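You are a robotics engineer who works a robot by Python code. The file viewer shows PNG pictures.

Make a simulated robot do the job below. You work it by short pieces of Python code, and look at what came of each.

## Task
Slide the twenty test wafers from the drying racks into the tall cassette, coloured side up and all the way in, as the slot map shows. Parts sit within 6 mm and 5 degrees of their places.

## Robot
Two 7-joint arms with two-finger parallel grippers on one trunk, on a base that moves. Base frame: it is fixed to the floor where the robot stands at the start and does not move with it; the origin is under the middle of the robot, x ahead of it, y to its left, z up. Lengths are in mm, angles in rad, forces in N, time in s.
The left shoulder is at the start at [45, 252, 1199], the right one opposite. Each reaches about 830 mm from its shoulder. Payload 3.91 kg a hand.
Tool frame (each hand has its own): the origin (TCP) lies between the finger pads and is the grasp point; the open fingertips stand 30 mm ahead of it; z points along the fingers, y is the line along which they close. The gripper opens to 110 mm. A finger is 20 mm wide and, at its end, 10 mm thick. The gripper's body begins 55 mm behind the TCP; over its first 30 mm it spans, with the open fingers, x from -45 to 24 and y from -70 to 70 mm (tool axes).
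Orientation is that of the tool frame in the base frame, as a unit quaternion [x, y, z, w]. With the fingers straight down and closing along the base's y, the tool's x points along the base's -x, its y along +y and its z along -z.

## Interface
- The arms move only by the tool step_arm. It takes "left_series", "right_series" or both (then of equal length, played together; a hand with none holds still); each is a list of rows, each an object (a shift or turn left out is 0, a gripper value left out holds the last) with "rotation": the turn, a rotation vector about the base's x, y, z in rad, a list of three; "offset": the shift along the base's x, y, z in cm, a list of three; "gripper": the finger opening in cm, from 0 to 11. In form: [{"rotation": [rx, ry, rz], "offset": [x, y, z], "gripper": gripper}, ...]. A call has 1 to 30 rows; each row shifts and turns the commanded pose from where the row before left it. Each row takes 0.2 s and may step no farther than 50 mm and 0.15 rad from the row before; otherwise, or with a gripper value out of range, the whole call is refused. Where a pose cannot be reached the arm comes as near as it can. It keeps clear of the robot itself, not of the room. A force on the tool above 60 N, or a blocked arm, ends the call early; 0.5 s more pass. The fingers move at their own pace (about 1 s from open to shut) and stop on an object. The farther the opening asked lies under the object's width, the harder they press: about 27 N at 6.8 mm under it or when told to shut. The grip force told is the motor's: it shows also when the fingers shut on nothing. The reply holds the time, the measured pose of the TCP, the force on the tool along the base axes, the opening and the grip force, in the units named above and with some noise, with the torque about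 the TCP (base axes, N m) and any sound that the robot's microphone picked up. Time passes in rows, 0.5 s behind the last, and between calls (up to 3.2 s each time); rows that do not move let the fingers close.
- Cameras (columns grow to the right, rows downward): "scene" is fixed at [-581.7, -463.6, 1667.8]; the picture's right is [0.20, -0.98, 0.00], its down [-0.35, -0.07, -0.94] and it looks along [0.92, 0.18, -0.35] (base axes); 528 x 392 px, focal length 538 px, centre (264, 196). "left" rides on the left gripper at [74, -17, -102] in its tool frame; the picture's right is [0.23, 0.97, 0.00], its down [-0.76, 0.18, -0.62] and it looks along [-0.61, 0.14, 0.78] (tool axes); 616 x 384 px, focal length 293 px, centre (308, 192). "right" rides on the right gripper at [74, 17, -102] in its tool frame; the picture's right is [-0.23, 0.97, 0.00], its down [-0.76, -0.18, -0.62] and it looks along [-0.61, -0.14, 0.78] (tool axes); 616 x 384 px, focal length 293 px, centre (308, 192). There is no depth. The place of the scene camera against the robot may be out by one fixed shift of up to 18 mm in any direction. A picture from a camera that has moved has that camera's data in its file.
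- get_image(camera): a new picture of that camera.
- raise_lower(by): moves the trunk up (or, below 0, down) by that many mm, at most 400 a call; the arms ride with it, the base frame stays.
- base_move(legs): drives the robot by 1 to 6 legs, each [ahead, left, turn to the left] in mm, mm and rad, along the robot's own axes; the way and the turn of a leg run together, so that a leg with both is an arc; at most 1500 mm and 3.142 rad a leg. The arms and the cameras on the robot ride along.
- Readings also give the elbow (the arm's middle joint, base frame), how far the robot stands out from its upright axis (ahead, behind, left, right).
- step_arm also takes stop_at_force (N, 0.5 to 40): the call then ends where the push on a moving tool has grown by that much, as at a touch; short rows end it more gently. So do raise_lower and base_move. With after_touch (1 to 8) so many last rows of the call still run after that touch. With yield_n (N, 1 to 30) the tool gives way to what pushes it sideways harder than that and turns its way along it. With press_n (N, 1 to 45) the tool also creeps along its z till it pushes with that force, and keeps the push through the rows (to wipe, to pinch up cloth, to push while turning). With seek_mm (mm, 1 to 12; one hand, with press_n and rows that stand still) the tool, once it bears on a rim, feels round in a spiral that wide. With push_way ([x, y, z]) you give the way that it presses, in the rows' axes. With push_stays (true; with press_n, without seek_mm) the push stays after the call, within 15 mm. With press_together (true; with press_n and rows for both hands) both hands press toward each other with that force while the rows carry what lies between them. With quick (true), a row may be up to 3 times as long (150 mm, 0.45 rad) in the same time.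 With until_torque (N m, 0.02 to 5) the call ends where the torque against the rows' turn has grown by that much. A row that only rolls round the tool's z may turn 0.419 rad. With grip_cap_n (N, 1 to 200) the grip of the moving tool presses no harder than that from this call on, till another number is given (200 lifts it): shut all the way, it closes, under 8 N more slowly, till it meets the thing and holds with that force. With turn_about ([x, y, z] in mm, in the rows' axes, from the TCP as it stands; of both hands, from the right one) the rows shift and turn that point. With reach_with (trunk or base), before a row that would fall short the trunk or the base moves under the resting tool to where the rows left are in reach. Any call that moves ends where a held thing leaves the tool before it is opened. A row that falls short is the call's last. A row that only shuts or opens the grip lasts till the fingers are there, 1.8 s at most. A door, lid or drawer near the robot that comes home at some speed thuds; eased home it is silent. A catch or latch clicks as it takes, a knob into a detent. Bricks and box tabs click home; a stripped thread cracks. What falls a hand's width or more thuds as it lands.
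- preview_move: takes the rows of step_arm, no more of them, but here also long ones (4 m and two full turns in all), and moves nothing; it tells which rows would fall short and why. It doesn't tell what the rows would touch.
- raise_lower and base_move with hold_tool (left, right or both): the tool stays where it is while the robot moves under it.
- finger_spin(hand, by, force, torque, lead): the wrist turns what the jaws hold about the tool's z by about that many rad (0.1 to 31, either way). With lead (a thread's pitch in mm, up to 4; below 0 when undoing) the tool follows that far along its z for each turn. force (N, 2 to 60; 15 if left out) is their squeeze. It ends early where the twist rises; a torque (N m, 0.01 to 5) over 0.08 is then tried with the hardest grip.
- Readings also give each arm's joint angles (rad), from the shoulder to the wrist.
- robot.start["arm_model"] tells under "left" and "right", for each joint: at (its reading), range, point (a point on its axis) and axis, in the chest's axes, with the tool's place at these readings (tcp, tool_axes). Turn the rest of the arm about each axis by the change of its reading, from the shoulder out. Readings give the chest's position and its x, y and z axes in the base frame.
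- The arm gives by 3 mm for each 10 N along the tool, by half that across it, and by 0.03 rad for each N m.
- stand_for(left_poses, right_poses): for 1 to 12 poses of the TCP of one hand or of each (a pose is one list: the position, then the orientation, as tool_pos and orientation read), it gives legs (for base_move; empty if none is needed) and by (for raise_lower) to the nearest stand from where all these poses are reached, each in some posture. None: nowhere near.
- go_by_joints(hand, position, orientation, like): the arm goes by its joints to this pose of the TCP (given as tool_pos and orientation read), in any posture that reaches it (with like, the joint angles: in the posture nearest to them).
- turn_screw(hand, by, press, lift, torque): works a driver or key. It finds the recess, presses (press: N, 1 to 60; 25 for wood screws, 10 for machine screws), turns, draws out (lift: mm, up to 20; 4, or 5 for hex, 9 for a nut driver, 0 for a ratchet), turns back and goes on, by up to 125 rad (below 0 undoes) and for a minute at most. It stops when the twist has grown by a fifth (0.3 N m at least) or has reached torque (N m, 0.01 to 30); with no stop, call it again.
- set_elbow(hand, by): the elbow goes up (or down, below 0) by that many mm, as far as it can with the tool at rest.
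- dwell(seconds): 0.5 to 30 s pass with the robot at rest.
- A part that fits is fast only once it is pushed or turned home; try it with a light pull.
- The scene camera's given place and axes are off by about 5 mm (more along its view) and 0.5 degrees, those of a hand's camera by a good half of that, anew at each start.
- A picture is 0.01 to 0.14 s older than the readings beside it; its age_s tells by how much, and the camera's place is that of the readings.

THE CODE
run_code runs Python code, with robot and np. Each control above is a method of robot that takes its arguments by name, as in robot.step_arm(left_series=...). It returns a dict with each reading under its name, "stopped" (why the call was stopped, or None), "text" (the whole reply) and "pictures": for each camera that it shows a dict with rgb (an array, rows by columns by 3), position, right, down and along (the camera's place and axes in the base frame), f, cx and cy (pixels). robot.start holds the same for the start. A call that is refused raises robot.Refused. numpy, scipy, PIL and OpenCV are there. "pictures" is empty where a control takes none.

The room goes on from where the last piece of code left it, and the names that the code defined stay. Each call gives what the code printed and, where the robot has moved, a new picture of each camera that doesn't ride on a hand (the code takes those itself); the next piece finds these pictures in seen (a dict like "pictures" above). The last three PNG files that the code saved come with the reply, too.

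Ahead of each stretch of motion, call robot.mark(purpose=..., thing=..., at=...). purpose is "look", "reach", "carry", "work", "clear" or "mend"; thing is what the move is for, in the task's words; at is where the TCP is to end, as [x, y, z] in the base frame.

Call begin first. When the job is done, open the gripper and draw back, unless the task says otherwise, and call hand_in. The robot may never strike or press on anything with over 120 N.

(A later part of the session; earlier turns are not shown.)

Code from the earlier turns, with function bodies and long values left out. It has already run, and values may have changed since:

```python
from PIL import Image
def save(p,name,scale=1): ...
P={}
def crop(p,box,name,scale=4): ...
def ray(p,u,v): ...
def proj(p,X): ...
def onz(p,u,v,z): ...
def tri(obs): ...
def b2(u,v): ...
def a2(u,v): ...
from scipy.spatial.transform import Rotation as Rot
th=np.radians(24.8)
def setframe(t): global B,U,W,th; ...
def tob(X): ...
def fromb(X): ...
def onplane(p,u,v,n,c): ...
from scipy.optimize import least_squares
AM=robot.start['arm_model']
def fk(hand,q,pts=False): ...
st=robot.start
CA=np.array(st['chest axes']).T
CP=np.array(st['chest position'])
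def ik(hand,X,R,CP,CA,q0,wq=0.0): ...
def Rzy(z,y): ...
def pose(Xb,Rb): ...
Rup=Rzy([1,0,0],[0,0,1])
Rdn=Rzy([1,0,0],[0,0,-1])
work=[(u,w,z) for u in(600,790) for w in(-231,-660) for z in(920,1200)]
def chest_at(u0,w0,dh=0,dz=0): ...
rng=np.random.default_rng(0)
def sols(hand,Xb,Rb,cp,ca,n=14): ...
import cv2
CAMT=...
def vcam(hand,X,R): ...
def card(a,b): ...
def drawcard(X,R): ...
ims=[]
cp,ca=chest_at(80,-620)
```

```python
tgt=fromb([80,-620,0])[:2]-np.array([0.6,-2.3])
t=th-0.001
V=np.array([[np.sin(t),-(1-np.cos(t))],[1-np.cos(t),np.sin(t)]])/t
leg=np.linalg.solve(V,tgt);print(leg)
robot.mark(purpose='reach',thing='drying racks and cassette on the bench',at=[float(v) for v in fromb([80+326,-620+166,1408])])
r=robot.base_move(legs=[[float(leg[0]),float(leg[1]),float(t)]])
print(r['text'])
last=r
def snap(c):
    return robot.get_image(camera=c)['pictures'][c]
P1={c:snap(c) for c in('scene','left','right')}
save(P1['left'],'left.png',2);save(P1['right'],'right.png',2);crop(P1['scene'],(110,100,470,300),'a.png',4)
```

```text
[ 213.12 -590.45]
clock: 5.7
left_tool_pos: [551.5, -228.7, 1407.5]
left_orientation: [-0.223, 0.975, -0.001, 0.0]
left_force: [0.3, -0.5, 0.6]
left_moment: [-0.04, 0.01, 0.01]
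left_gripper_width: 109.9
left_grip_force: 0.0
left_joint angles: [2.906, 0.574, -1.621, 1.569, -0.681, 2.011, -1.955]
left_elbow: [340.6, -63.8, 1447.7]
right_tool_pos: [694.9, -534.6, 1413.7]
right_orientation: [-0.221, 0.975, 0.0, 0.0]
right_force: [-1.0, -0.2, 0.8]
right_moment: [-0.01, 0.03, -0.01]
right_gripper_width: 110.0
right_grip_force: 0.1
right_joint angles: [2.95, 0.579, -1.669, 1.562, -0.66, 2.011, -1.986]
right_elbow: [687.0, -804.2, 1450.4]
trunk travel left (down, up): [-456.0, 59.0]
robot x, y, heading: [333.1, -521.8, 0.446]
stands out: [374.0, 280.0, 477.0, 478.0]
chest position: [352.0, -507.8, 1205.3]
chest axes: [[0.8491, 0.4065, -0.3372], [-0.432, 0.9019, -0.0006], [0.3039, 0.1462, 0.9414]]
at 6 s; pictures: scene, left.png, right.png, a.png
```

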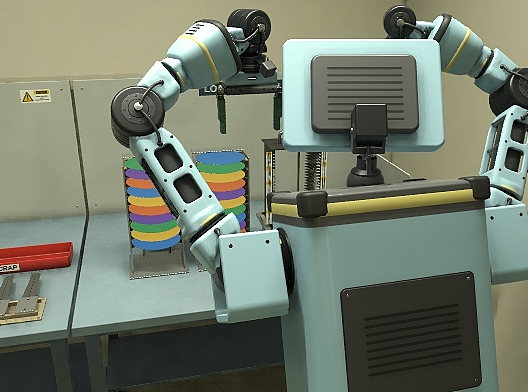

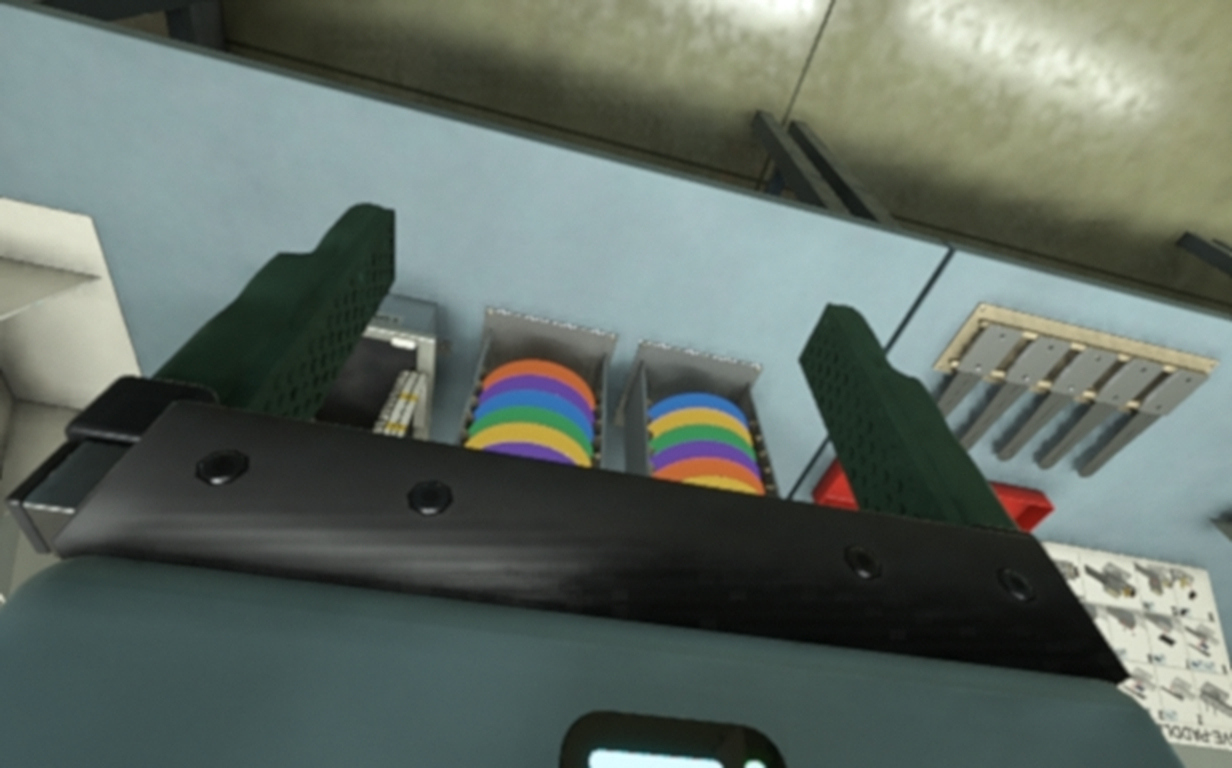

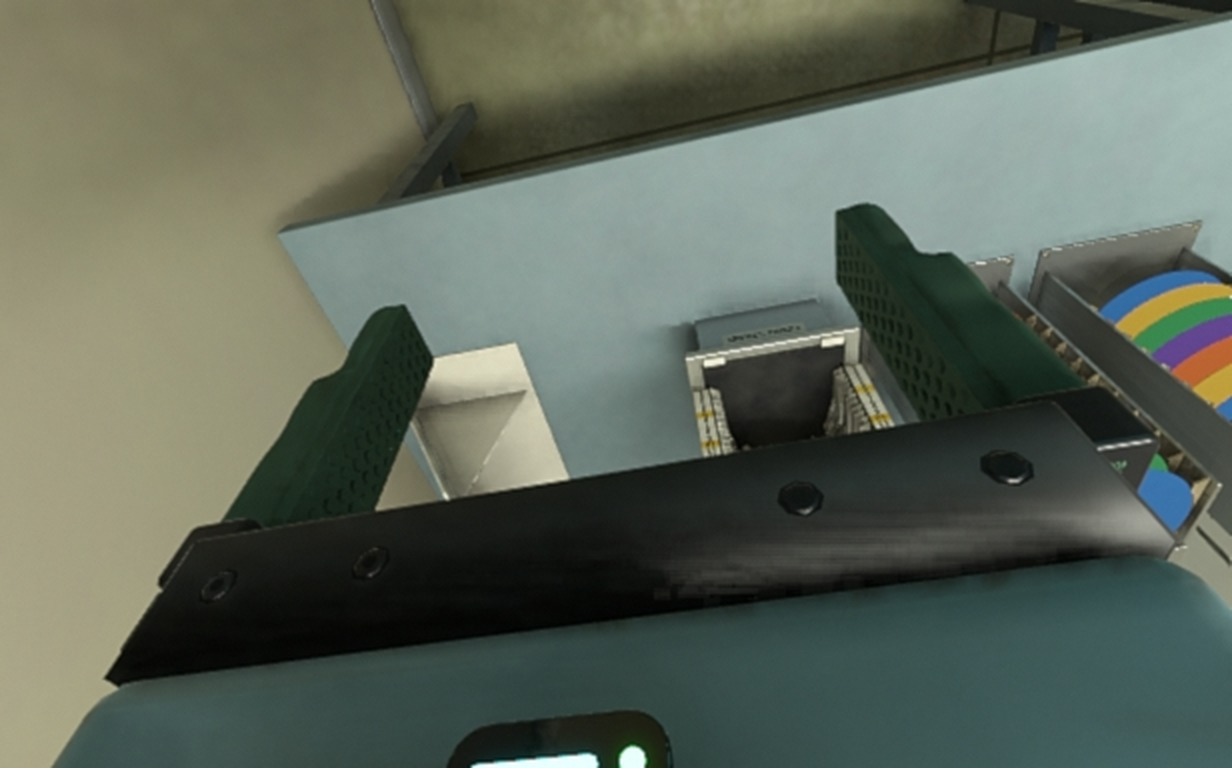

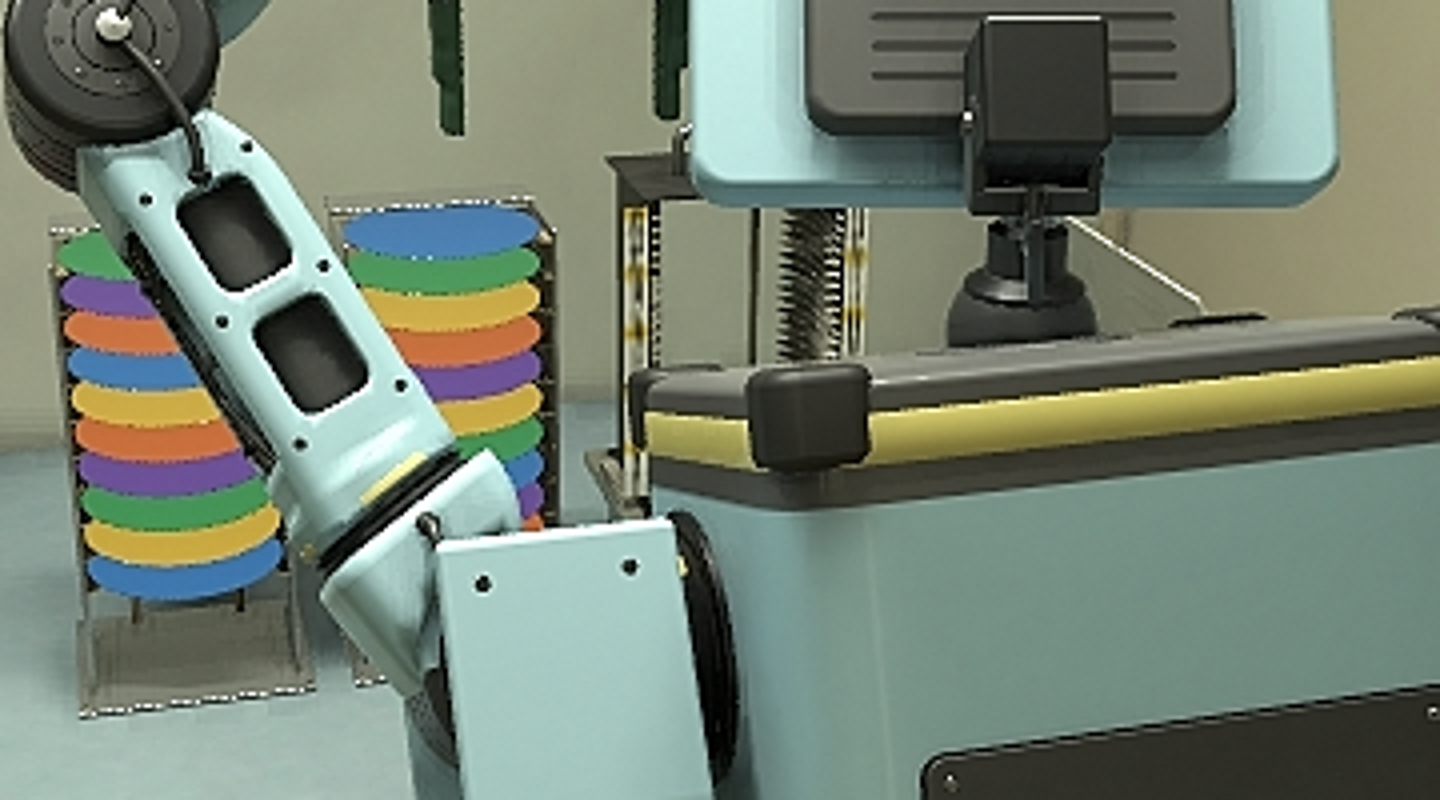

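```python
np.set_printoptions(precision=1)
L1,R1=P1['left'],P1['right']
def T(*obs):
    X,e=tri([(p,u/2,v/2) for p,u,v in obs]);return tob(X),e
print('r1 right corner',T((L1,641,343),(R1,1041,251),(P['left'],450,383),(P['right'],833,374)))
print('r1 left corner',T((L1,762,367),(R1,1201,222),(P['left'],566,366)))
print('r2 left',T((L1,617,334),(R1,1013,258),(P['left'],428,389),(P['right'],811,387)))
print('r2 right',T((L1,486,309),(P['left'],320,406),(P['right'],710,440)))
print('easel',T((L1,91,216),(R1,516,343)))
print('ped l',T((L1,437,303),(R1,818,298)))
print('plate l',T((L1,436,338),(R1,859,327)))
for n,(u,v) in dict(corner=(279,236),edge=(1232,20),end=(355,375),pedr=(694,322)).items(): print(n,tob(onz(R1,u/2,v/2,836)))
print('plate r',tob(onz(R1,685/2,354/2,930)))
for n,(u,v) in dict(a=(390,0),b=(435,118)).items(): print(n,tob(onz(R1,u/2,v/2,0)))
for n,(u,v) in dict(a=(0,5),b=(1232,320)).items(): print(n,tob(onz(L1,u/2,v/2,836)))
print(tob([333.1,-521.8,0]))
```

```text
r1 right corner (array([ 765. , -316. ,  843.4]), [4.2, 1.3, 2.4, 2.5])
r1 left corner (array([ 762.9, -139.8,  847.8]), [2.1, 1.9, 0.6])
r2 left (array([ 763.9, -350.7,  845.9]), [2.5, 0.6, 2.1, 3.4])
r2 right (array([ 770.1, -528.7,  838.3]), [1.4, 2.1, 3.2])
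easel (array([ 754.3, -996.3,  843.4]), [1.4, 1.4])
ped l (array([ 768.5, -588.7,  850.2]), [0.3, 0.3])
plate l (array([ 753.5, -568.1,  946.6]), [0.6, 0.6])
corner [  545.5 -1233.6   836. ]
edge [ 542.8 -183.5  836. ]
end [  764.3 -1247.3   836. ]
pedr [ 779.5 -750.6  836. ]
plate r [ 761.4 -769.   930. ]
a [  367.6 -1271.9     0. ]
b [  613.6 -1273.4     0. ]
a [  542.5 -1023.6   836. ]
b [542.9 452.2 836. ]
[  83.5 -613.4    0. ]
at 6 s; pictures: none, as the robot has not moved
```

```python
def card(a,b): return np.array([755+425*a,-1190+150*b,845+270*b])
maskR=np.zeros((384,616),np.uint8)
cv2.fillPoly(maskR,[np.array([[0,384],[0,345],[50,335],[80,265],[112,258],[155,188],[185,152],[205,150],[218,178],[190,255],[455,208],[417,140],[417,103],[440,102],[480,128],[545,192],[580,220],[616,275],[616,384]])],1)
distR=cv2.distanceTransform(np.pad(1-maskR,1),cv2.DIST_L2,3)[1:-1,1:-1]
cp=np.array(last['chest position']);ca=np.array(last['chest axes']).T
shR=tob(cp+ca@np.array([20,-252,0]));print(shR)
G=np.array([card(a,b) for a in np.linspace(0.02,.98,7) for b in np.linspace(0.03,.97,6)])
def score(v):
    X=v[:3];R=Rot.from_rotvec(v[3:]).as_matrix();c=vcam('right',X,R)
    q=proj(c,G);qi=np.clip(q,[0,0],[615,383]);d=distR[qi[:,1].astype(int),qi[:,0].astype(int)]-np.linalg.norm(q-qi,axis=1)
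    pen=np.maximum(0,10-d).sum()*0.3
    wr=X-190*R[:,2];pen+=max(0,np.linalg.norm(wr-shR)-595)
    pts=[X+R@np.array(p) for p in([0,65,30],[0,-65,30],[24,70,-55],[24,-70,-55],[-45,70,-55],[-45,-70,-55],[95,17,-102],[95,17,-130])]
    for p in pts: pen+=max(0,-1222-p[1])+max(0,1165-p[2])*(p[0]>700)
    pen+=max(0,-1160-wr[1])
    fore=(wr-shR)/np.linalg.norm(wr-shR);pen+=100*max(0,0.3-fore@R[:,2])
    a=proj(c,[card(1,0),card(.8,0),card(1,.2),card(1,1),card(.8,1),card(1,.8)])
    def sv(a): return np.linalg.svd(np.stack([a[1]-a[0],a[2]-a[0]]))[1][1]
    return pen-min(sv(a[:3]),sv(a[3:]))
from scipy.optimize import differential_evolution
z=np.array([1,0,-.8]);z/=np.linalg.norm(z);v0=np.r_[800,-1130,1220,Rot.from_matrix(Rzy(z,np.cross(z,[0,-1,0]))).as_rotvec()]
res=differential_evolution(score,[(v0[i]-d,v0[i]+d) for i,d in enumerate([120,90,120,.9,.9,.9])],seed=1,maxiter=120,popsize=15,tol=1e-4)
v=res.x;Xm=v[:3];Rm=Rot.from_rotvec(v[3:]).as_matrix();print(res.fun,Xm,np.round(Rm,2).tolist())
im,c=drawcard(Xm,Rm);print(c['position'],Xm-190*Rm[:,2]);Image.fromarray(im).resize((1232,768)).save('a.png')
np.set_printoptions(precision=2)
for a in sols('right',Xm,Rm,cp,ca): print(round(a[0],2),a[1],a[2].round())
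```

```text
[ 128.9 -860.3 1198.7]
-16.390366109074957 [  731.9 -1143.3  1224.9] [[0.28, -0.77, 0.58], [-0.89, -0.43, -0.13], [0.35, -0.48, -0.8]]
[  680.7 -1203.2  1324.6] [  621.9 -1118.2  1377.8]
0.61 [ 2.36  0.97 -1.74  1.05 -1.65  1.26  1.26] [  327. -1115.  1285.]
0.46 [ 1.91  0.89 -0.86  1.05 -2.14  1.54  1.16] [  359. -1102.  1216.]
0.39 [1.96 0.06 0.99 1.05 2.28 1.62 0.26] [ 459. -901. 1232.]
0.37 [ 1.8   0.81 -0.59  1.05 -2.32  1.63  1.09] [  374. -1087.  1196.]
0.37 [ 1.79  0.81 -0.57  1.05  0.81 -1.64 -2.05] [  375. -1086.  1195.]
0.34 [ 1.76  0.77 -0.47  1.05  0.73 -1.67 -2.09] [  382. -1079.  1188.]
0.3 [ 1.74  0.72 -0.36  1.05  0.63 -1.71 -2.13] [  389. -1069.  1181.]
0.28 [-0.46  2.29  0.73  1.05 -1.22  1.02  1.22] [  316. -1096.  1344.]
0.25 [-0.43  2.31  0.64  1.05 -1.15  0.98  1.2 ] [  316. -1091.  1353.]
0.24 [-0.41  2.33  0.58  1.05 -1.11  0.96  1.19] [  315. -1088.  1358.]
0.19 [-0.37  2.38  0.46  1.05  2.15 -0.91 -1.99] [  316. -1078.  1369.]
0.03 [-0.31  2.53  0.13  1.05  2.55 -0.79 -2.15] [  323. -1045.  1398.]
0.01 [-0.31  2.56  0.08  1.05 -0.52  0.77  0.96] [  325. -1039.  1402.]
0.0 [-0.31  2.56  0.07  1.05 -0.51  0.77  0.95] [  325. -1038.  1403.]
at 6 s; pictures: a.png
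```

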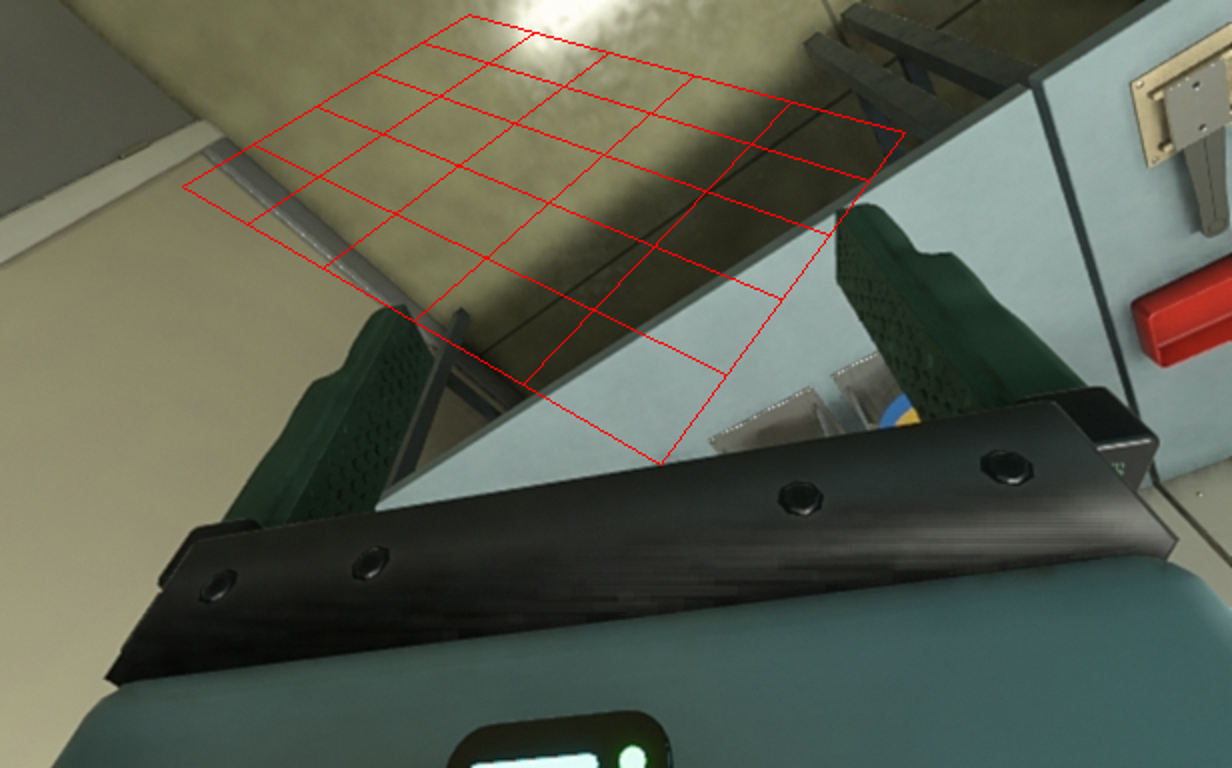

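```python
def meas(hand,r=None):
    r=r or last
    return tob(r[hand+'_tool_pos']),B.T@Rot.from_quat(r[hand+'_orientation']).as_matrix()
CMD={h:meas(h) for h in('left','right')}
def rows_from(hand,poses,grips=None,start=None):
    X,R=start or CMD[hand];rows=[]
    for i,(X2,R2) in enumerate(poses):
        row={'offset':[float(v) for v in fromb(np.array(X2)-X)/10],'rotation':[float(v) for v in B@Rot.from_matrix(R2@R.T).as_rotvec()]}
        if grips is not None and grips[i] is not None: row['gripper']=float(grips[i])/10
        rows.append(row);X,R=np.array(X2,float),R2
    return rows
def ease(n):
    s=np.arange(1,n+1)/n
    return 0.5*s+0.5*(0.5-0.5*np.cos(np.pi*s))
def line(A,Bp,n=None,step=40,rstep=0.12):
    (X,R),(X2,R2)=A,Bp;X=np.array(X,float);X2=np.array(X2,float)
    rv=Rot.from_matrix(R2@R.T).as_rotvec()
    if n is None: n=max(2,int(np.ceil(1.29*max(np.linalg.norm(X2-X)/step,np.linalg.norm(rv)/rstep))))
    return [(X+(X2-X)*s,Rot.from_rotvec(rv*s).as_matrix()@R) for s in ease(n)]
pp=line(CMD['right'],(Xm,Rm),rstep=0.14)
print(len(pp))
rows=rows_from('right',pp)
print(robot.preview_move(right_series=rows)['text'])
for X,R in pp[::2]: print(X.round(),(X+R@np.array([95,17,-110])).round(),(X-190*R[:,2]).round())
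```

```text
19
right hand would fall short: row 8, 9, 10, 11, 12, 13, 14, 15, 16, 17, 18, 19 (row 8: joint 6, 7 at its end (1 is at the shoulder); short by 29.0 mm and 0.105 rad; another posture of the arm reaches the last pose; with reach_with the robot looks for a place from which the rows are in reach)
[ 416. -788. 1408.] [ 319. -775. 1517.] [ 415. -784. 1598.]
[ 442. -817. 1393.] [ 342. -813. 1499.] [ 435. -803. 1582.]
[ 476. -855. 1374.] [ 373. -863. 1477.] [ 460. -829. 1561.]
[ 515. -899. 1351.] [ 413. -922. 1452.] [ 486. -863. 1535.]
[ 558. -948. 1326.] [ 460. -987. 1427.] [ 513. -904. 1505.]
[ 602. -997. 1300.] [  512. -1051.  1402.] [ 539. -951. 1473.]
[  644. -1044.  1276.] [  564. -1109.  1381.] [  564. -1000.  1443.]
[  680. -1085.  1255.] [  613. -1158.  1362.] [  587. -1047.  1415.]
[  710. -1119.  1237.] [  653. -1195.  1348.] [  607. -1088.  1393.]
[  732. -1143.  1225.] [  682. -1221.  1338.] [  622. -1118.  1378.]
at 6 s; pictures: scene
```

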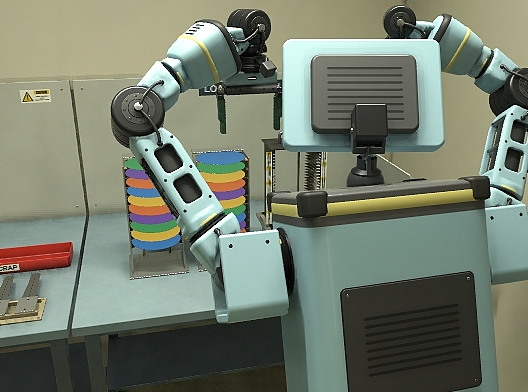

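```python
HP=np.array([[0,65,30],[0,-65,30],[24,70,-55],[24,-70,-55],[-45,70,-55],[-45,-70,-55],[95,17,-102],[95,17,-130],[95,-17,-102]],float)
def world(hand,q):
    Tt,A,pts=fk(hand,q,True)
    return tob(ca@Tt+cp),B.T@ca@A,tob(pts@ca.T+cp)
def simj(hand,q0,q1,n=10):
    for s in np.linspace(0,1,n+1):
        X,R,pts=world(hand,q0+(q1-q0)*s);hp=HP@R.T+X
        print(round(s,1),'tcp',X.round(),'min',hp.min(0).round(),'max',hp.max(0).round(),'elb',pts[3].round(),'wr',pts[5].round())
qR0=np.array(last['right_joint angles'])
cands=[]
for like in([2.36,0.97,-1.74,1.05,-1.65,1.26,1.26],[2.36,0.97,-1.74,1.05,1.49,-1.26,-1.88],[1.79,0.81,-0.57,1.05,0.81,-1.64,-2.05]):
    q,e=ik('right',fromb(Xm),B@Rm,cp,ca,np.array(like),0.05);print(q,e);cands.append(q)
    simj('right',qR0,q)
```

```text
[ 2.36  0.97 -1.74  1.05 -1.65  1.26  1.26] 2.2538309217195117e-07
0.0 tcp [ 406. -776. 1413.] min [ 311. -846. 1383.] max [ 452. -706. 1543.] elb [  284. -1015.  1451.] wr [ 406. -776. 1603.]
0.1 tcp [ 451. -787. 1407.] min [ 351. -874. 1370.] max [ 516. -719. 1537.] elb [  296. -1026.  1436.] wr [ 440. -805. 1596.]
0.2 tcp [ 496. -804. 1399.] min [ 407. -893. 1357.] max [ 570. -740. 1534.] elb [  306. -1037.  1420.] wr [ 472. -836. 1585.]
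0.3 tcp [ 540. -828. 1389.] min [ 457. -900. 1344.] max [ 608. -756. 1532.] elb [  314. -1048.  1404.] wr [ 503. -869. 1570.]
0.4 tcp [ 583. -857. 1375.] min [ 496. -926. 1331.] max [ 654. -788. 1526.] elb [  321. -1058.  1387.] wr [ 531. -903. 1551.]
0.5 tcp [ 623. -893. 1357.] min [ 526. -982. 1319.] max [ 686. -833. 1515.] elb [  326. -1069.  1370.] wr [ 556. -938. 1529.]
0.6 tcp [ 658. -935. 1336.] min [  566. -1027.  1306.] max [ 704. -873. 1496.] elb [  330. -1079.  1353.] wr [ 578. -973. 1503.]
0.7 tcp [ 688. -981. 1311.] min [  613. -1061.  1279.] max [ 722. -913. 1469.] elb [  332. -1088.  1336.] wr [  595. -1009.  1475.]
0.8 tcp [  710. -1033.  1284.] min [  627. -1110.  1243.] max [ 743. -955. 1435.] elb [  332. -1097.  1319.] wr [  609. -1045.  1444.]
0.9 tcp [  725. -1087.  1255.] min [  627. -1161.  1206.] max [  779. -1004.  1397.] elb [  330. -1106.  1302.] wr [  618. -1082.  1411.]
1.0 tcp [  732. -1143.  1225.] min [  634. -1222.  1170.] max [  799. -1066.  1355.] elb [  327. -1115.  1285.] wr [  622. -1118.  1378.]
[ 2.36  0.97 -1.74  1.05  1.5  -1.26 -1.88] 2.587279324277632e-07
0.0 tcp [ 406. -776. 1413.] min [ 311. -846. 1383.] max [ 452. -706. 1543.] elb [  284. -1015.  1451.] wr [ 406. -776. 1603.]
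0.1 tcp [ 420. -722. 1426.] min [ 335. -810. 1371.] max [ 472. -651. 1560.] elb [  296. -1026.  1436.] wr [ 440. -805. 1596.]
0.2 tcp [ 445. -686. 1472.] min [ 364. -779. 1404.] max [ 509. -623. 1585.] elb [  306. -1037.  1420.] wr [ 472. -836. 1585.]
0.3 tcp [ 491. -683. 1534.] min [ 403. -805. 1464.] max [ 563. -641. 1617.] elb [  314. -1048.  1404.] wr [ 503. -869. 1570.]
0.4 tcp [ 560. -719. 1589.] min [ 457. -848. 1496.] max [ 627. -673. 1647.] elb [  321. -1059.  1387.] wr [ 531. -903. 1551.]
0.5 tcp [ 642. -790. 1613.] min [ 523. -906. 1521.] max [ 694. -726. 1658.] elb [  326. -1069.  1370.] wr [ 556. -938. 1529.]
0.6 tcp [ 719. -884. 1593.] min [ 588. -976. 1522.] max [ 774. -813. 1630.] elb [  330. -1079.  1353.] wr [ 578. -973. 1503.]
0.7 tcp [ 776. -981. 1528.] min [  636. -1062.  1450.] max [ 819. -909. 1591.] elb [  331. -1088.  1336.] wr [  595. -1009.  1475.]
0.8 tcp [  798. -1063.  1430.] min [  667. -1129.  1358.] max [ 835. -975. 1526.] elb [  332. -1097.  1318.] wr [  609. -1045.  1444.]
0.9 tcp [  781. -1118.  1321.] min [  679. -1181.  1267.] max [  838. -1030.  1440.] elb [  330. -1106.  1302.] wr [  618. -1082.  1411.]
1.0 tcp [  732. -1143.  1225.] min [  634. -1222.  1170.] max [  799. -1066.  1355.] elb [  327. -1115.  1285.] wr [  622. -1118.  1378.]
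[ 1.79  0.81 -0.57  1.05  0.81 -1.64 -2.05] 2.4764646510592196e-07
0.0 tcp [ 406. -776. 1413.] min [ 311. -846. 1383.] max [ 452. -706. 1543.] elb [  284. -1015.  1451.] wr [ 406. -776. 1603.]
0.1 tcp [ 419. -705. 1435.] min [ 329. -795. 1378.] max [ 472. -634. 1559.] elb [  307. -1021.  1431.] wr [ 430. -796. 1602.]
0.2 tcp [ 436. -660. 1497.] min [ 352. -770. 1426.] max [ 486. -601. 1587.] elb [  328. -1028.  1408.] wr [ 457. -820. 1597.]
0.3 tcp [ 470. -660. 1578.] min [ 381. -794. 1505.] max [ 529. -626. 1654.] elb [  346. -1035.  1384.] wr [ 484. -849. 1588.]
0.4 tcp [ 529. -708. 1650.] min [ 424. -838. 1553.] max [ 588. -654. 1718.] elb [  360. -1042.  1358.] wr [ 511. -881. 1574.]
0.5 tcp [ 607. -795. 1683.] min [ 483. -898. 1586.] max [ 652. -726. 1737.] elb [  371. -1049.  1331.] wr [ 538. -917. 1554.]
0.6 tcp [ 689. -902. 1662.] min [ 544. -987. 1586.] max [ 730. -832. 1687.] elb [  379. -1056.  1304.] wr [ 563. -954. 1529.]
0.7 tcp [  754. -1004.  1584.] min [  599. -1075.  1499.] max [ 789. -920. 1622.] elb [  383. -1063.  1276.] wr [ 585. -994. 1498.]
0.8 tcp [  787. -1083.  1468.] min [  642. -1142.  1388.] max [ 828. -989. 1551.] elb [  384. -1071.  1248.] wr [  603. -1035.  1462.]
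0.9 tcp [  778. -1128.  1339.] min [  667. -1183.  1285.] max [  837. -1038.  1455.] elb [  381. -1079.  1221.] wr [  616. -1077.  1422.]
1.0 tcp [  732. -1143.  1225.] min [  634. -1222.  1170.] max [  799. -1066.  1355.] elb [  375. -1086.  1195.] wr [  622. -1118.  1378.]
at 6 s; pictures: none, as the robot has not moved
```

```python
ps=pose(Xm,Rm)
robot.mark(purpose='look',thing='slot map',at=ps[:3])
last=robot.go_by_joints(hand='right',position=ps[:3],orientation=ps[3:],like=[float(v) for v in cands[0]])
print(last['text']);print(meas('right'))
M1=snap('right');save(M1,'right.png',2);crop(M1,(70,0,480,250),'a.png',4)
```

```text
clock: 10.6
left_tool_pos: [552.0, -229.7, 1407.7]
left_orientation: [-0.223, 0.975, -0.001, 0.0]
left_force: [-0.7, -1.1, -0.1]
left_moment: [-0.01, 0.0, -0.03]
left_gripper_width: 109.9
left_grip_force: 0.0
left_joint angles: [2.899, 0.576, -1.625, 1.576, -0.682, 2.004, -1.955]
left_elbow: [341.1, -63.0, 1446.5]
right_tool_pos: [1144.3, -730.2, 1224.8]
right_orientation: [0.887, -0.34, 0.262, -0.169]
right_force: [-0.9, 0.2, -0.7]
right_moment: [0.0, 0.02, 0.01]
right_gripper_width: 110.0
right_grip_force: 0.1
right_joint angles: [2.313, 0.967, -1.681, 1.049, -1.681, 1.274, 1.26]
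right_elbow: [768.4, -877.4, 1283.0]
trunk travel left (down, up): [-456.0, 59.0]
robot x, y, heading: [333.3, -521.9, 0.446]
stands out: [714.0, 280.0, 476.0, 622.0]
chest position: [352.2, -510.7, 1207.4]
chest axes: [[0.8508, 0.4075, -0.3319], [-0.432, 0.9019, 0.0], [0.2994, 0.1433, 0.9433]]
(array([  732.49, -1142.84,  1224.8 ]), array([[ 0.28, -0.77,  0.58],
       [-0.89, -0.43, -0.13],
       [ 0.35, -0.48, -0.81]]))
at 11 s; pictures: scene, right.png, a.png
```

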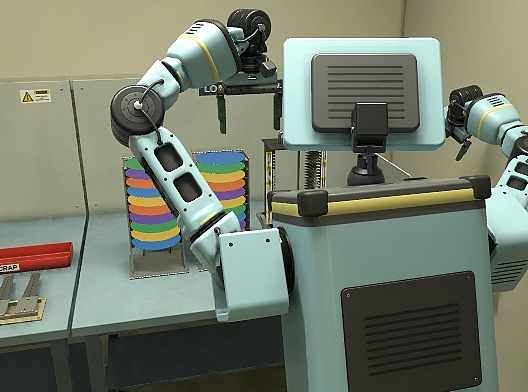

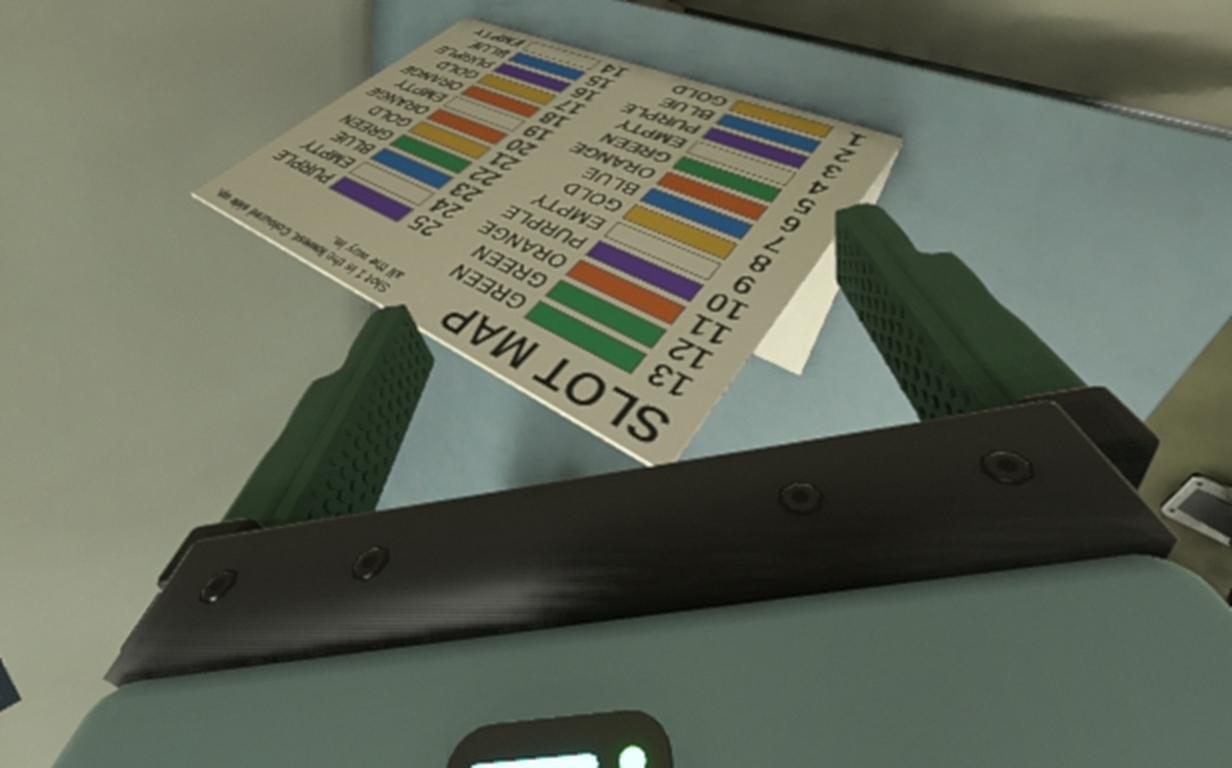

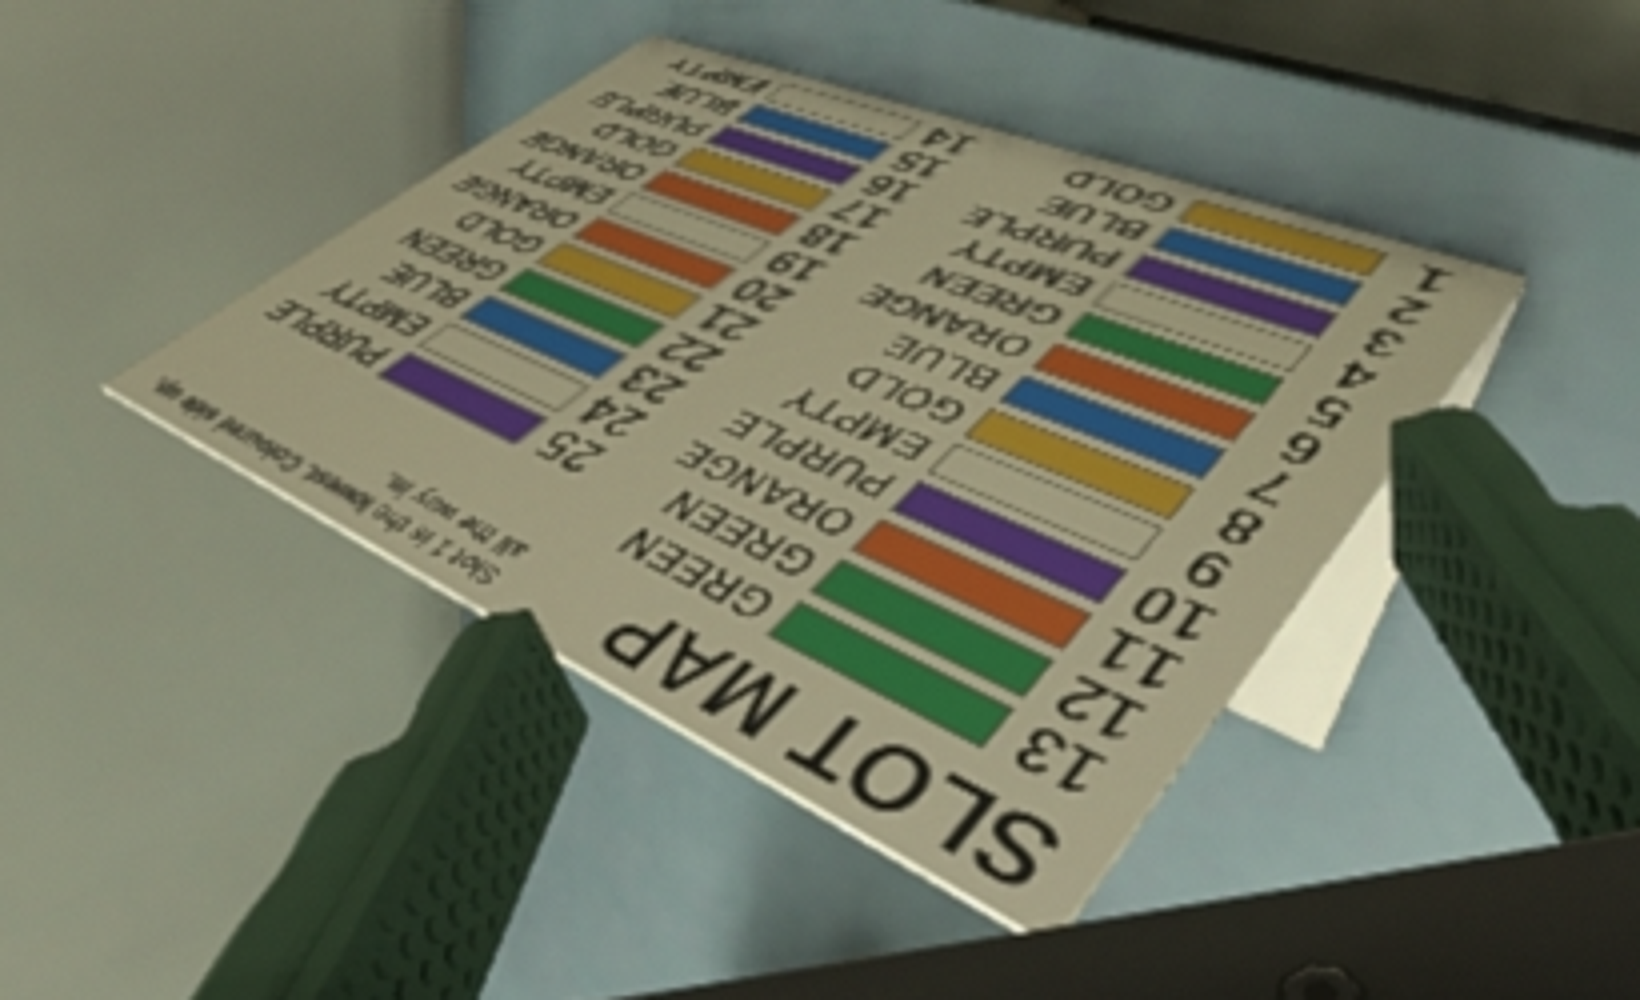

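```python
def snapn(c,n=4):
    ps=[snap(c) for _ in range(n)]
    p=dict(ps[-1]);p['rgb']=np.mean([q['rgb'].astype(float) for q in ps],0)
    for k in('position','right','down','along'): p[k]=np.mean([q[k] for q in ps],0)
    p['spread']=np.std([q['position'] for q in ps],0)
    return p
M2=snapn('right',4);print(M2['spread'])
src=np.float32([[70+1050/4,945/4],[70+103/4,388/4],[70+655/4,37/4],[70+1525/4,275/4]])-0.5
H=cv2.getPerspectiveTransform(src,np.float32([[20,20],[1180,20],[1180,860],[20,860]]))
Image.fromarray(np.clip(cv2.warpPerspective(M2['rgb']*1.4,H,(1200,880),flags=cv2.INTER_CUBIC),0,255).astype(np.uint8)).save('a.png')
```

```text
[0. 0. 0.]
at 11 s; pictures: a.png
```

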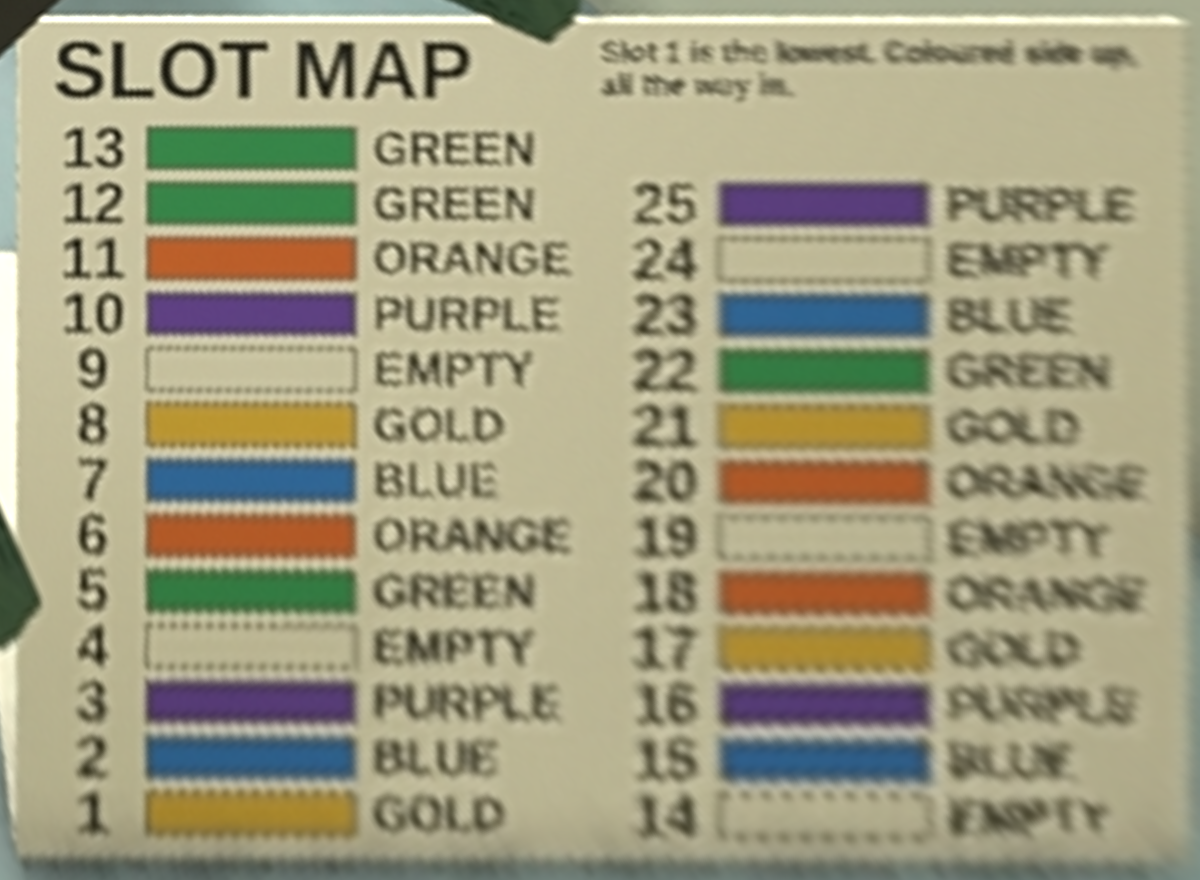

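```python
MAP={1:'gold',2:'blue',3:'purple',5:'green',6:'orange',7:'blue',8:'gold',10:'purple',11:'orange',12:'green',13:'green',15:'blue',16:'purple',17:'gold',18:'orange',20:'orange',21:'gold',22:'green',23:'blue',25:'purple'}
RACK={1:['green','purple','orange','blue','gold','orange','purple','green','gold','blue'][::-1],2:['blue','green','gold','orange','purple','gold','green','blue','purple','orange'][::-1]}
print('card near top',tob(onplane(M1,1050/4+70,945/4,U,755)),'near bottom',tob(onz(M1,70+1525/4,275/4,845)))
def yawR(a): return Rot.from_rotvec([0,0,a]).as_matrix()
Ro=yawR(np.radians(28))@Rdn
Xo=np.array([520,-935,1100])-Ro@CAMT['right']['pos'];print(Xo,(HP@Ro.T+Xo).max(0))
cp=np.array(last['chest position']);ca=np.array(last['chest axes']).T
qR=np.array(last['right_joint angles'])
for a in sols('right',Xo,Ro,cp,ca): print(round(a[0],2),a[1],a[2].round())
q,e=ik('right',fromb(Xo),B@Ro,cp,ca,np.array([1.5,1.3,-1.3,2.1,-0.6,-0.6,0.]),0.05);print(q,e);qo=q
simj('right',qR,qo)
c=vcam('right',Xo,Ro);im=P['right']['rgb'].copy()
for w in(-580,-750):
    for u in(770,900):
        q=proj(c,[[u,w,950],[u,w,1250]]).round().astype(int);cv2.line(im,tuple(map(int,q[0])),tuple(map(int,q[1])),(255,0,0) if u==770 else (0,0,255),1)
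Image.fromarray(im).save('a.png')
```

```text
card near top [  755.   -1027.49  1098.93] near bottom [  753.13 -1188.2    845.  ]
[ 575.32 -821.78 1117.  ] [ 601.81 -807.69 1187.  ]
0.14 [ 0.51  0.7  -0.16  2.37 -2.65  0.68  1.92] [  203. -1072.   951.]
0.14 [ 1.96  1.26 -1.95  2.38  2.62  0.7  -2.77] [  260. -1170.  1196.]
0.14 [ 0.85  1.15 -0.7   2.38 -0.1  -0.56 -0.3 ] [  227. -1158.  1079.]
0.14 [ 0.85  1.15 -0.7   2.38 -0.1  -0.56 -0.3 ] [  227. -1158.  1079.]
0.14 [ 0.82  1.14 -0.66  2.38 -0.07 -0.56 -0.34] [  225. -1156.  1073.]
0.14 [ 0.72  1.07 -0.53  2.38  0.04 -0.56 -0.51] [  220. -1146.  1049.]
0.14 [ 1.19  1.25 -1.09  2.38 -0.3  -0.6  -0.  ] [  239. -1169.  1125.]
0.14 [ 0.54  0.8  -0.24  2.38  0.39 -0.63 -1.04] [  206. -1097.   975.]
0.14 [ 0.48  0.26  0.07  2.38  0.72 -0.95 -1.75] [ 205. -950.  888.]
0.14 [-0.72  2.01  0.65  2.38 -0.65 -0.82  0.65] [  281. -1155.  1257.]
0.14 [ 0.57 -0.21  0.31  2.38  0.74 -1.3  -2.17] [ 231. -801.  889.]
[ 1.43  1.28 -1.36  2.38 -0.38 -0.62  0.13] 5.794698047257476e-06
0.0 tcp [  732. -1144.  1224.] min [  634. -1223.  1169.] max [  799. -1067.  1354.] elb [  329. -1117.  1282.] wr [  623. -1119.  1377.]
0.1 tcp [  751. -1080.  1195.] min [  653. -1177.  1135.] max [  809. -1007.  1314.] elb [  328. -1124.  1262.] wr [  625. -1094.  1337.]
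0.2 tcp [  754. -1016.  1174.] min [  661. -1132.  1110.] max [ 801. -955. 1283.] elb [  324. -1130.  1244.] wr [  622. -1069.  1299.]
0.3 tcp [ 745. -957. 1160.] min [  661. -1090.  1093.] max [ 780. -905. 1258.] elb [  319. -1136.  1226.] wr [  611. -1044.  1263.]
0.4 tcp [ 727. -908. 1153.] min [  652. -1053.  1085.] max [ 753. -857. 1243.] elb [  312. -1142.  1210.] wr [  595. -1021.  1230.]
0.5 tcp [ 704. -869. 1152.] min [  631. -1023.  1084.] max [ 727. -824. 1237.] elb [  303. -1148.  1196.] wr [ 573. -998. 1200.]
0.6 tcp [ 679. -842. 1152.] min [  602. -1001.  1080.] max [ 706. -804. 1232.] elb [  293. -1153.  1183.] wr [ 547. -977. 1175.]
0.7 tcp [ 654. -826. 1151.] min [ 575. -986. 1074.] max [ 683. -796. 1225.] elb [  282. -1158.  1171.] wr [ 516. -958. 1153.]
0.8 tcp [ 629. -819. 1146.] min [ 550. -976. 1068.] max [ 660. -796. 1215.] elb [  270. -1163.  1162.] wr [ 483. -940. 1137.]
0.9 tcp [ 603. -818. 1134.] min [ 528. -970. 1059.] max [ 633. -801. 1203.] elb [  258. -1167.  1154.] wr [ 446. -925. 1124.]
1.0 tcp [ 575. -822. 1117.] min [ 505. -967. 1047.] max [ 602. -808. 1187.] elb [  245. -1172.  1149.] wr [ 408. -911. 1117.]
at 11 s; pictures: a.png
```

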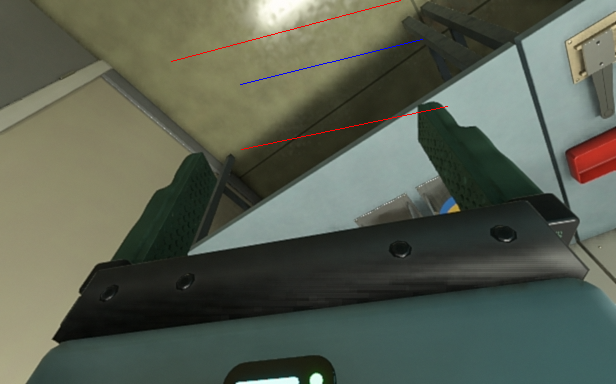

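```python
def pitchR(a): return Rot.from_rotvec([0,a,0]).as_matrix()
Ro=yawR(np.radians(33))@pitchR(np.radians(6))@Rdn
Xo=np.array([545,-948,1100])-Ro@CAMT['right']['pos'];print(Xo,(HP@Ro.T+Xo).max(0))
qo,e=ik('right',fromb(Xo),B@Ro,cp,ca,np.array([1.5,1.2,-1.3,2.1,-0.6,-0.6,0.]),0.05);print(qo,e)
CMD['right']=(Xm,Rm)
pp=line(CMD['right'],(Xo,Ro),n=18)
ss=ease(18)
pp=[(X+np.array([-35,0,35])*np.sin(np.pi*s),R) for (X,R),s in zip(pp,ss)]
q=qR.copy()
for X,R in pp:
    q,e=ik('right',fromb(X),B@R,cp,ca,q,3.0);hp=HP@R.T+X
    print(X.round(),hp.min(0).round(),hp.max(0).round(),q,round(e,1))
rows=rows_from('right',pp)
print(robot.preview_move(right_series=rows)['text'])
```

```text
[ 591.26 -829.72 1106.24] [ 621.98 -809.77 1181.61]
[ 1.55  1.3  -1.44  2.28 -0.18 -0.42  0.01] 4.7192270317666964e-05
[  724. -1133.  1225.] [  626. -1215.  1168.] [  791. -1057.  1351.] [ 2.32  1.01 -1.67  1.14 -1.68  1.26  1.31] 0.0
[  714. -1121.  1224.] [  616. -1206.  1166.] [  780. -1047.  1347.] [ 2.32  1.06 -1.66  1.24 -1.68  1.25  1.36] 0.0
[  703. -1107.  1224.] [  605. -1196.  1163.] [  768. -1034.  1341.] [ 2.32  1.11 -1.65  1.35 -1.67  1.22  1.42] 0.0
[  690. -1090.  1223.] [  592. -1184.  1160.] [  754. -1020.  1335.] [ 2.32  1.17 -1.64  1.46 -1.67  1.19  1.47] 0.0
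[  677. -1072.  1221.] [  579. -1172.  1157.] [  739. -1005.  1328.] [ 2.32  1.22 -1.63  1.58 -1.67  1.14  1.54] 0.0
[  663. -1052.  1218.] [  566. -1158.  1152.] [ 724. -989. 1320.] [ 2.31  1.27 -1.63  1.69 -1.67  1.09  1.6 ] 0.0
[  650. -1031.  1214.] [  554. -1144.  1146.] [ 708. -972. 1310.] [ 2.29  1.32 -1.62  1.8  -1.69  1.02  1.66] 0.0
[  637. -1009.  1208.] [  543. -1128.  1139.] [ 694. -954. 1300.] [ 2.28  1.36 -1.62  1.9  -1.71  0.94  1.73] 0.0
[ 627. -986. 1201.] [  533. -1112.  1130.] [ 680. -937. 1292.] [ 2.25  1.4  -1.63  1.99 -1.76  0.85  1.81] 0.0
[ 617. -964. 1191.] [  526. -1095.  1120.] [ 668. -919. 1281.] [ 2.22  1.42 -1.64  2.07 -1.83  0.75  1.9 ] 0.0
[ 610. -942. 1180.] [  521. -1078.  1109.] [ 658. -903. 1269.] [ 2.18  1.44 -1.66  2.14 -1.94  0.66  2.01] 0.0
[ 605. -921. 1169.] [  517. -1061.  1097.] [ 649. -886. 1256.] [ 2.13  1.44 -1.67  2.2  -2.1   0.56  2.16] 0.0
[ 600. -901. 1156.] [  515. -1044.  1085.] [ 642. -871. 1241.] [ 2.05  1.43 -1.67  2.24 -2.31  0.49  2.34] 0.1
[ 597. -883. 1144.] [  514. -1028.  1074.] [ 636. -858. 1227.] [ 1.95  1.41 -1.64  2.27 -2.55  0.44  2.55] 0.1
[ 595. -866. 1133.] [  514. -1014.  1063.] [ 632. -843. 1213.] [ 1.83  1.38 -1.58  2.28 -2.8   0.42  2.76] 0.1
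[ 593. -852. 1122.] [  514. -1001.  1053.] [ 628. -830. 1201.] [ 1.39  1.34 -1.16  2.29 -2.86  0.43  2.73] 0.4
[ 592. -840. 1113.] [ 514. -990. 1045.] [ 625. -819. 1190.] [ 1.07  1.26 -0.85  2.29 -2.86  0.44  2.63] 0.2
[ 591. -830. 1106.] [ 515. -981. 1038.] [ 622. -810. 1182.] [ 0.91  1.18 -0.7   2.28 -2.86  0.44  2.55] 0.1
every row is in reach
at 11 s; pictures: scene
```

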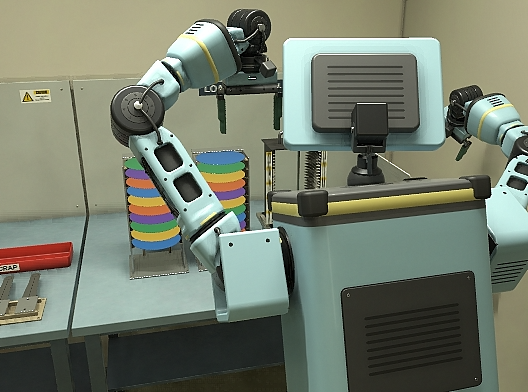

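```python
def brief(r,hands=('left','right')):
    s='t=%.1f stopped=%s'%(r['clock'],r['stopped'])
    for h in hands:
        X,R=meas(h,r);Xc,Rc=CMD[h]
        s+='\n %s X=%s dX=%s dR(mrad)=%s F=%s w=%.1f gf=%.1f q=%s elb=%s'%(h,X.round(1),(X-Xc).round(1),(1000*Rot.from_matrix(R@Rc.T).as_rotvec()).round(1),tob(r[h+'_force']).round(1),r[h+'_gripper_width'],r[h+'_grip_force'],np.round(r[h+'_joint angles'],2),tob(r[h+'_elbow']).round())
    extra=[l for l in r['text'].split('\n') if not any(l.startswith(k) for k in('clock','left_','right_','trunk travel','robot x','stands out','chest'))]
    if extra: s+='\n EXTRA: '+' | '.join(extra)
    print(s)
def go(hand,poses,grips=None,quiet=False,**kw):
    global last
    rows=rows_from(hand,poses,grips)
    last=robot.step_arm(**{hand+'_series':rows},**kw)
    if last['stopped']: CMD[hand]=meas(hand)
    else: CMD[hand]=(np.array(poses[-1][0],float),poses[-1][1])
    if not quiet or last['stopped']: brief(last,(hand,))
    return last
def mark(purpose,thing,Xb): robot.mark(purpose=purpose,thing=thing,at=[round(float(v),1) for v in fromb(Xb)])
mark('clear','slot map',Xo)
go('right',pp)
print(last['text'])
R2=snapn('right');save(R2,'right.png',2);crop(R2,(120,0,500,200),'a.png',4)
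```

```text
t=14.9 stopped=None
 right X=[ 591.5 -831.7 1104.5] dX=[ 0.2 -2.  -1.7] dR(mrad)=[0.6 0.4 0.9] F=[ 0.2 -0.3 -0.5] w=110.0 gf=0.1 q=[ 0.91  1.19 -0.7   2.29 -2.86  0.43  2.55] elb=[  227. -1163.  1092.]
 EXTRA: right joints allow a turn about the tool's z of: [2.094, -5.411]
clock: 14.9
left_tool_pos: [552.1, -229.6, 1407.6]
left_orientation: [-0.223, 0.975, -0.001, 0.0]
left_force: [-0.7, -0.9, -0.8]
left_moment: [0.02, 0.02, -0.01]
left_gripper_width: 109.9
left_grip_force: 0.0
left_joint angles: [2.906, 0.574, -1.621, 1.571, -0.681, 2.009, -1.955]
left_elbow: [338.6, -62.0, 1444.3]
right_tool_pos: [885.8, -506.9, 1104.5]
right_orientation: [0.714, -0.206, 0.185, -0.643]
right_force: [0.3, -0.2, -0.5]
right_moment: [-0.02, -0.02, -0.01]
right_gripper_width: 110.0
right_grip_force: 0.1
right_joint angles: [0.911, 1.192, -0.698, 2.286, -2.859, 0.429, 2.55]
right_elbow: [693.6, -960.2, 1091.5]
right joints allow a turn about the tool's z of: [2.094, -5.411]
trunk travel left (down, up): [-456.0, 59.0]
robot x, y, heading: [333.3, -521.9, 0.446]
stands out: [543.0, 280.0, 476.0, 631.0]
chest position: [353.1, -509.6, 1206.8]
chest axes: [[0.8493, 0.4067, -0.3367], [-0.4319, 0.9019, 0.0], [0.3037, 0.1454, 0.9416]]
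at 15 s; pictures: scene, right.png, a.png
```

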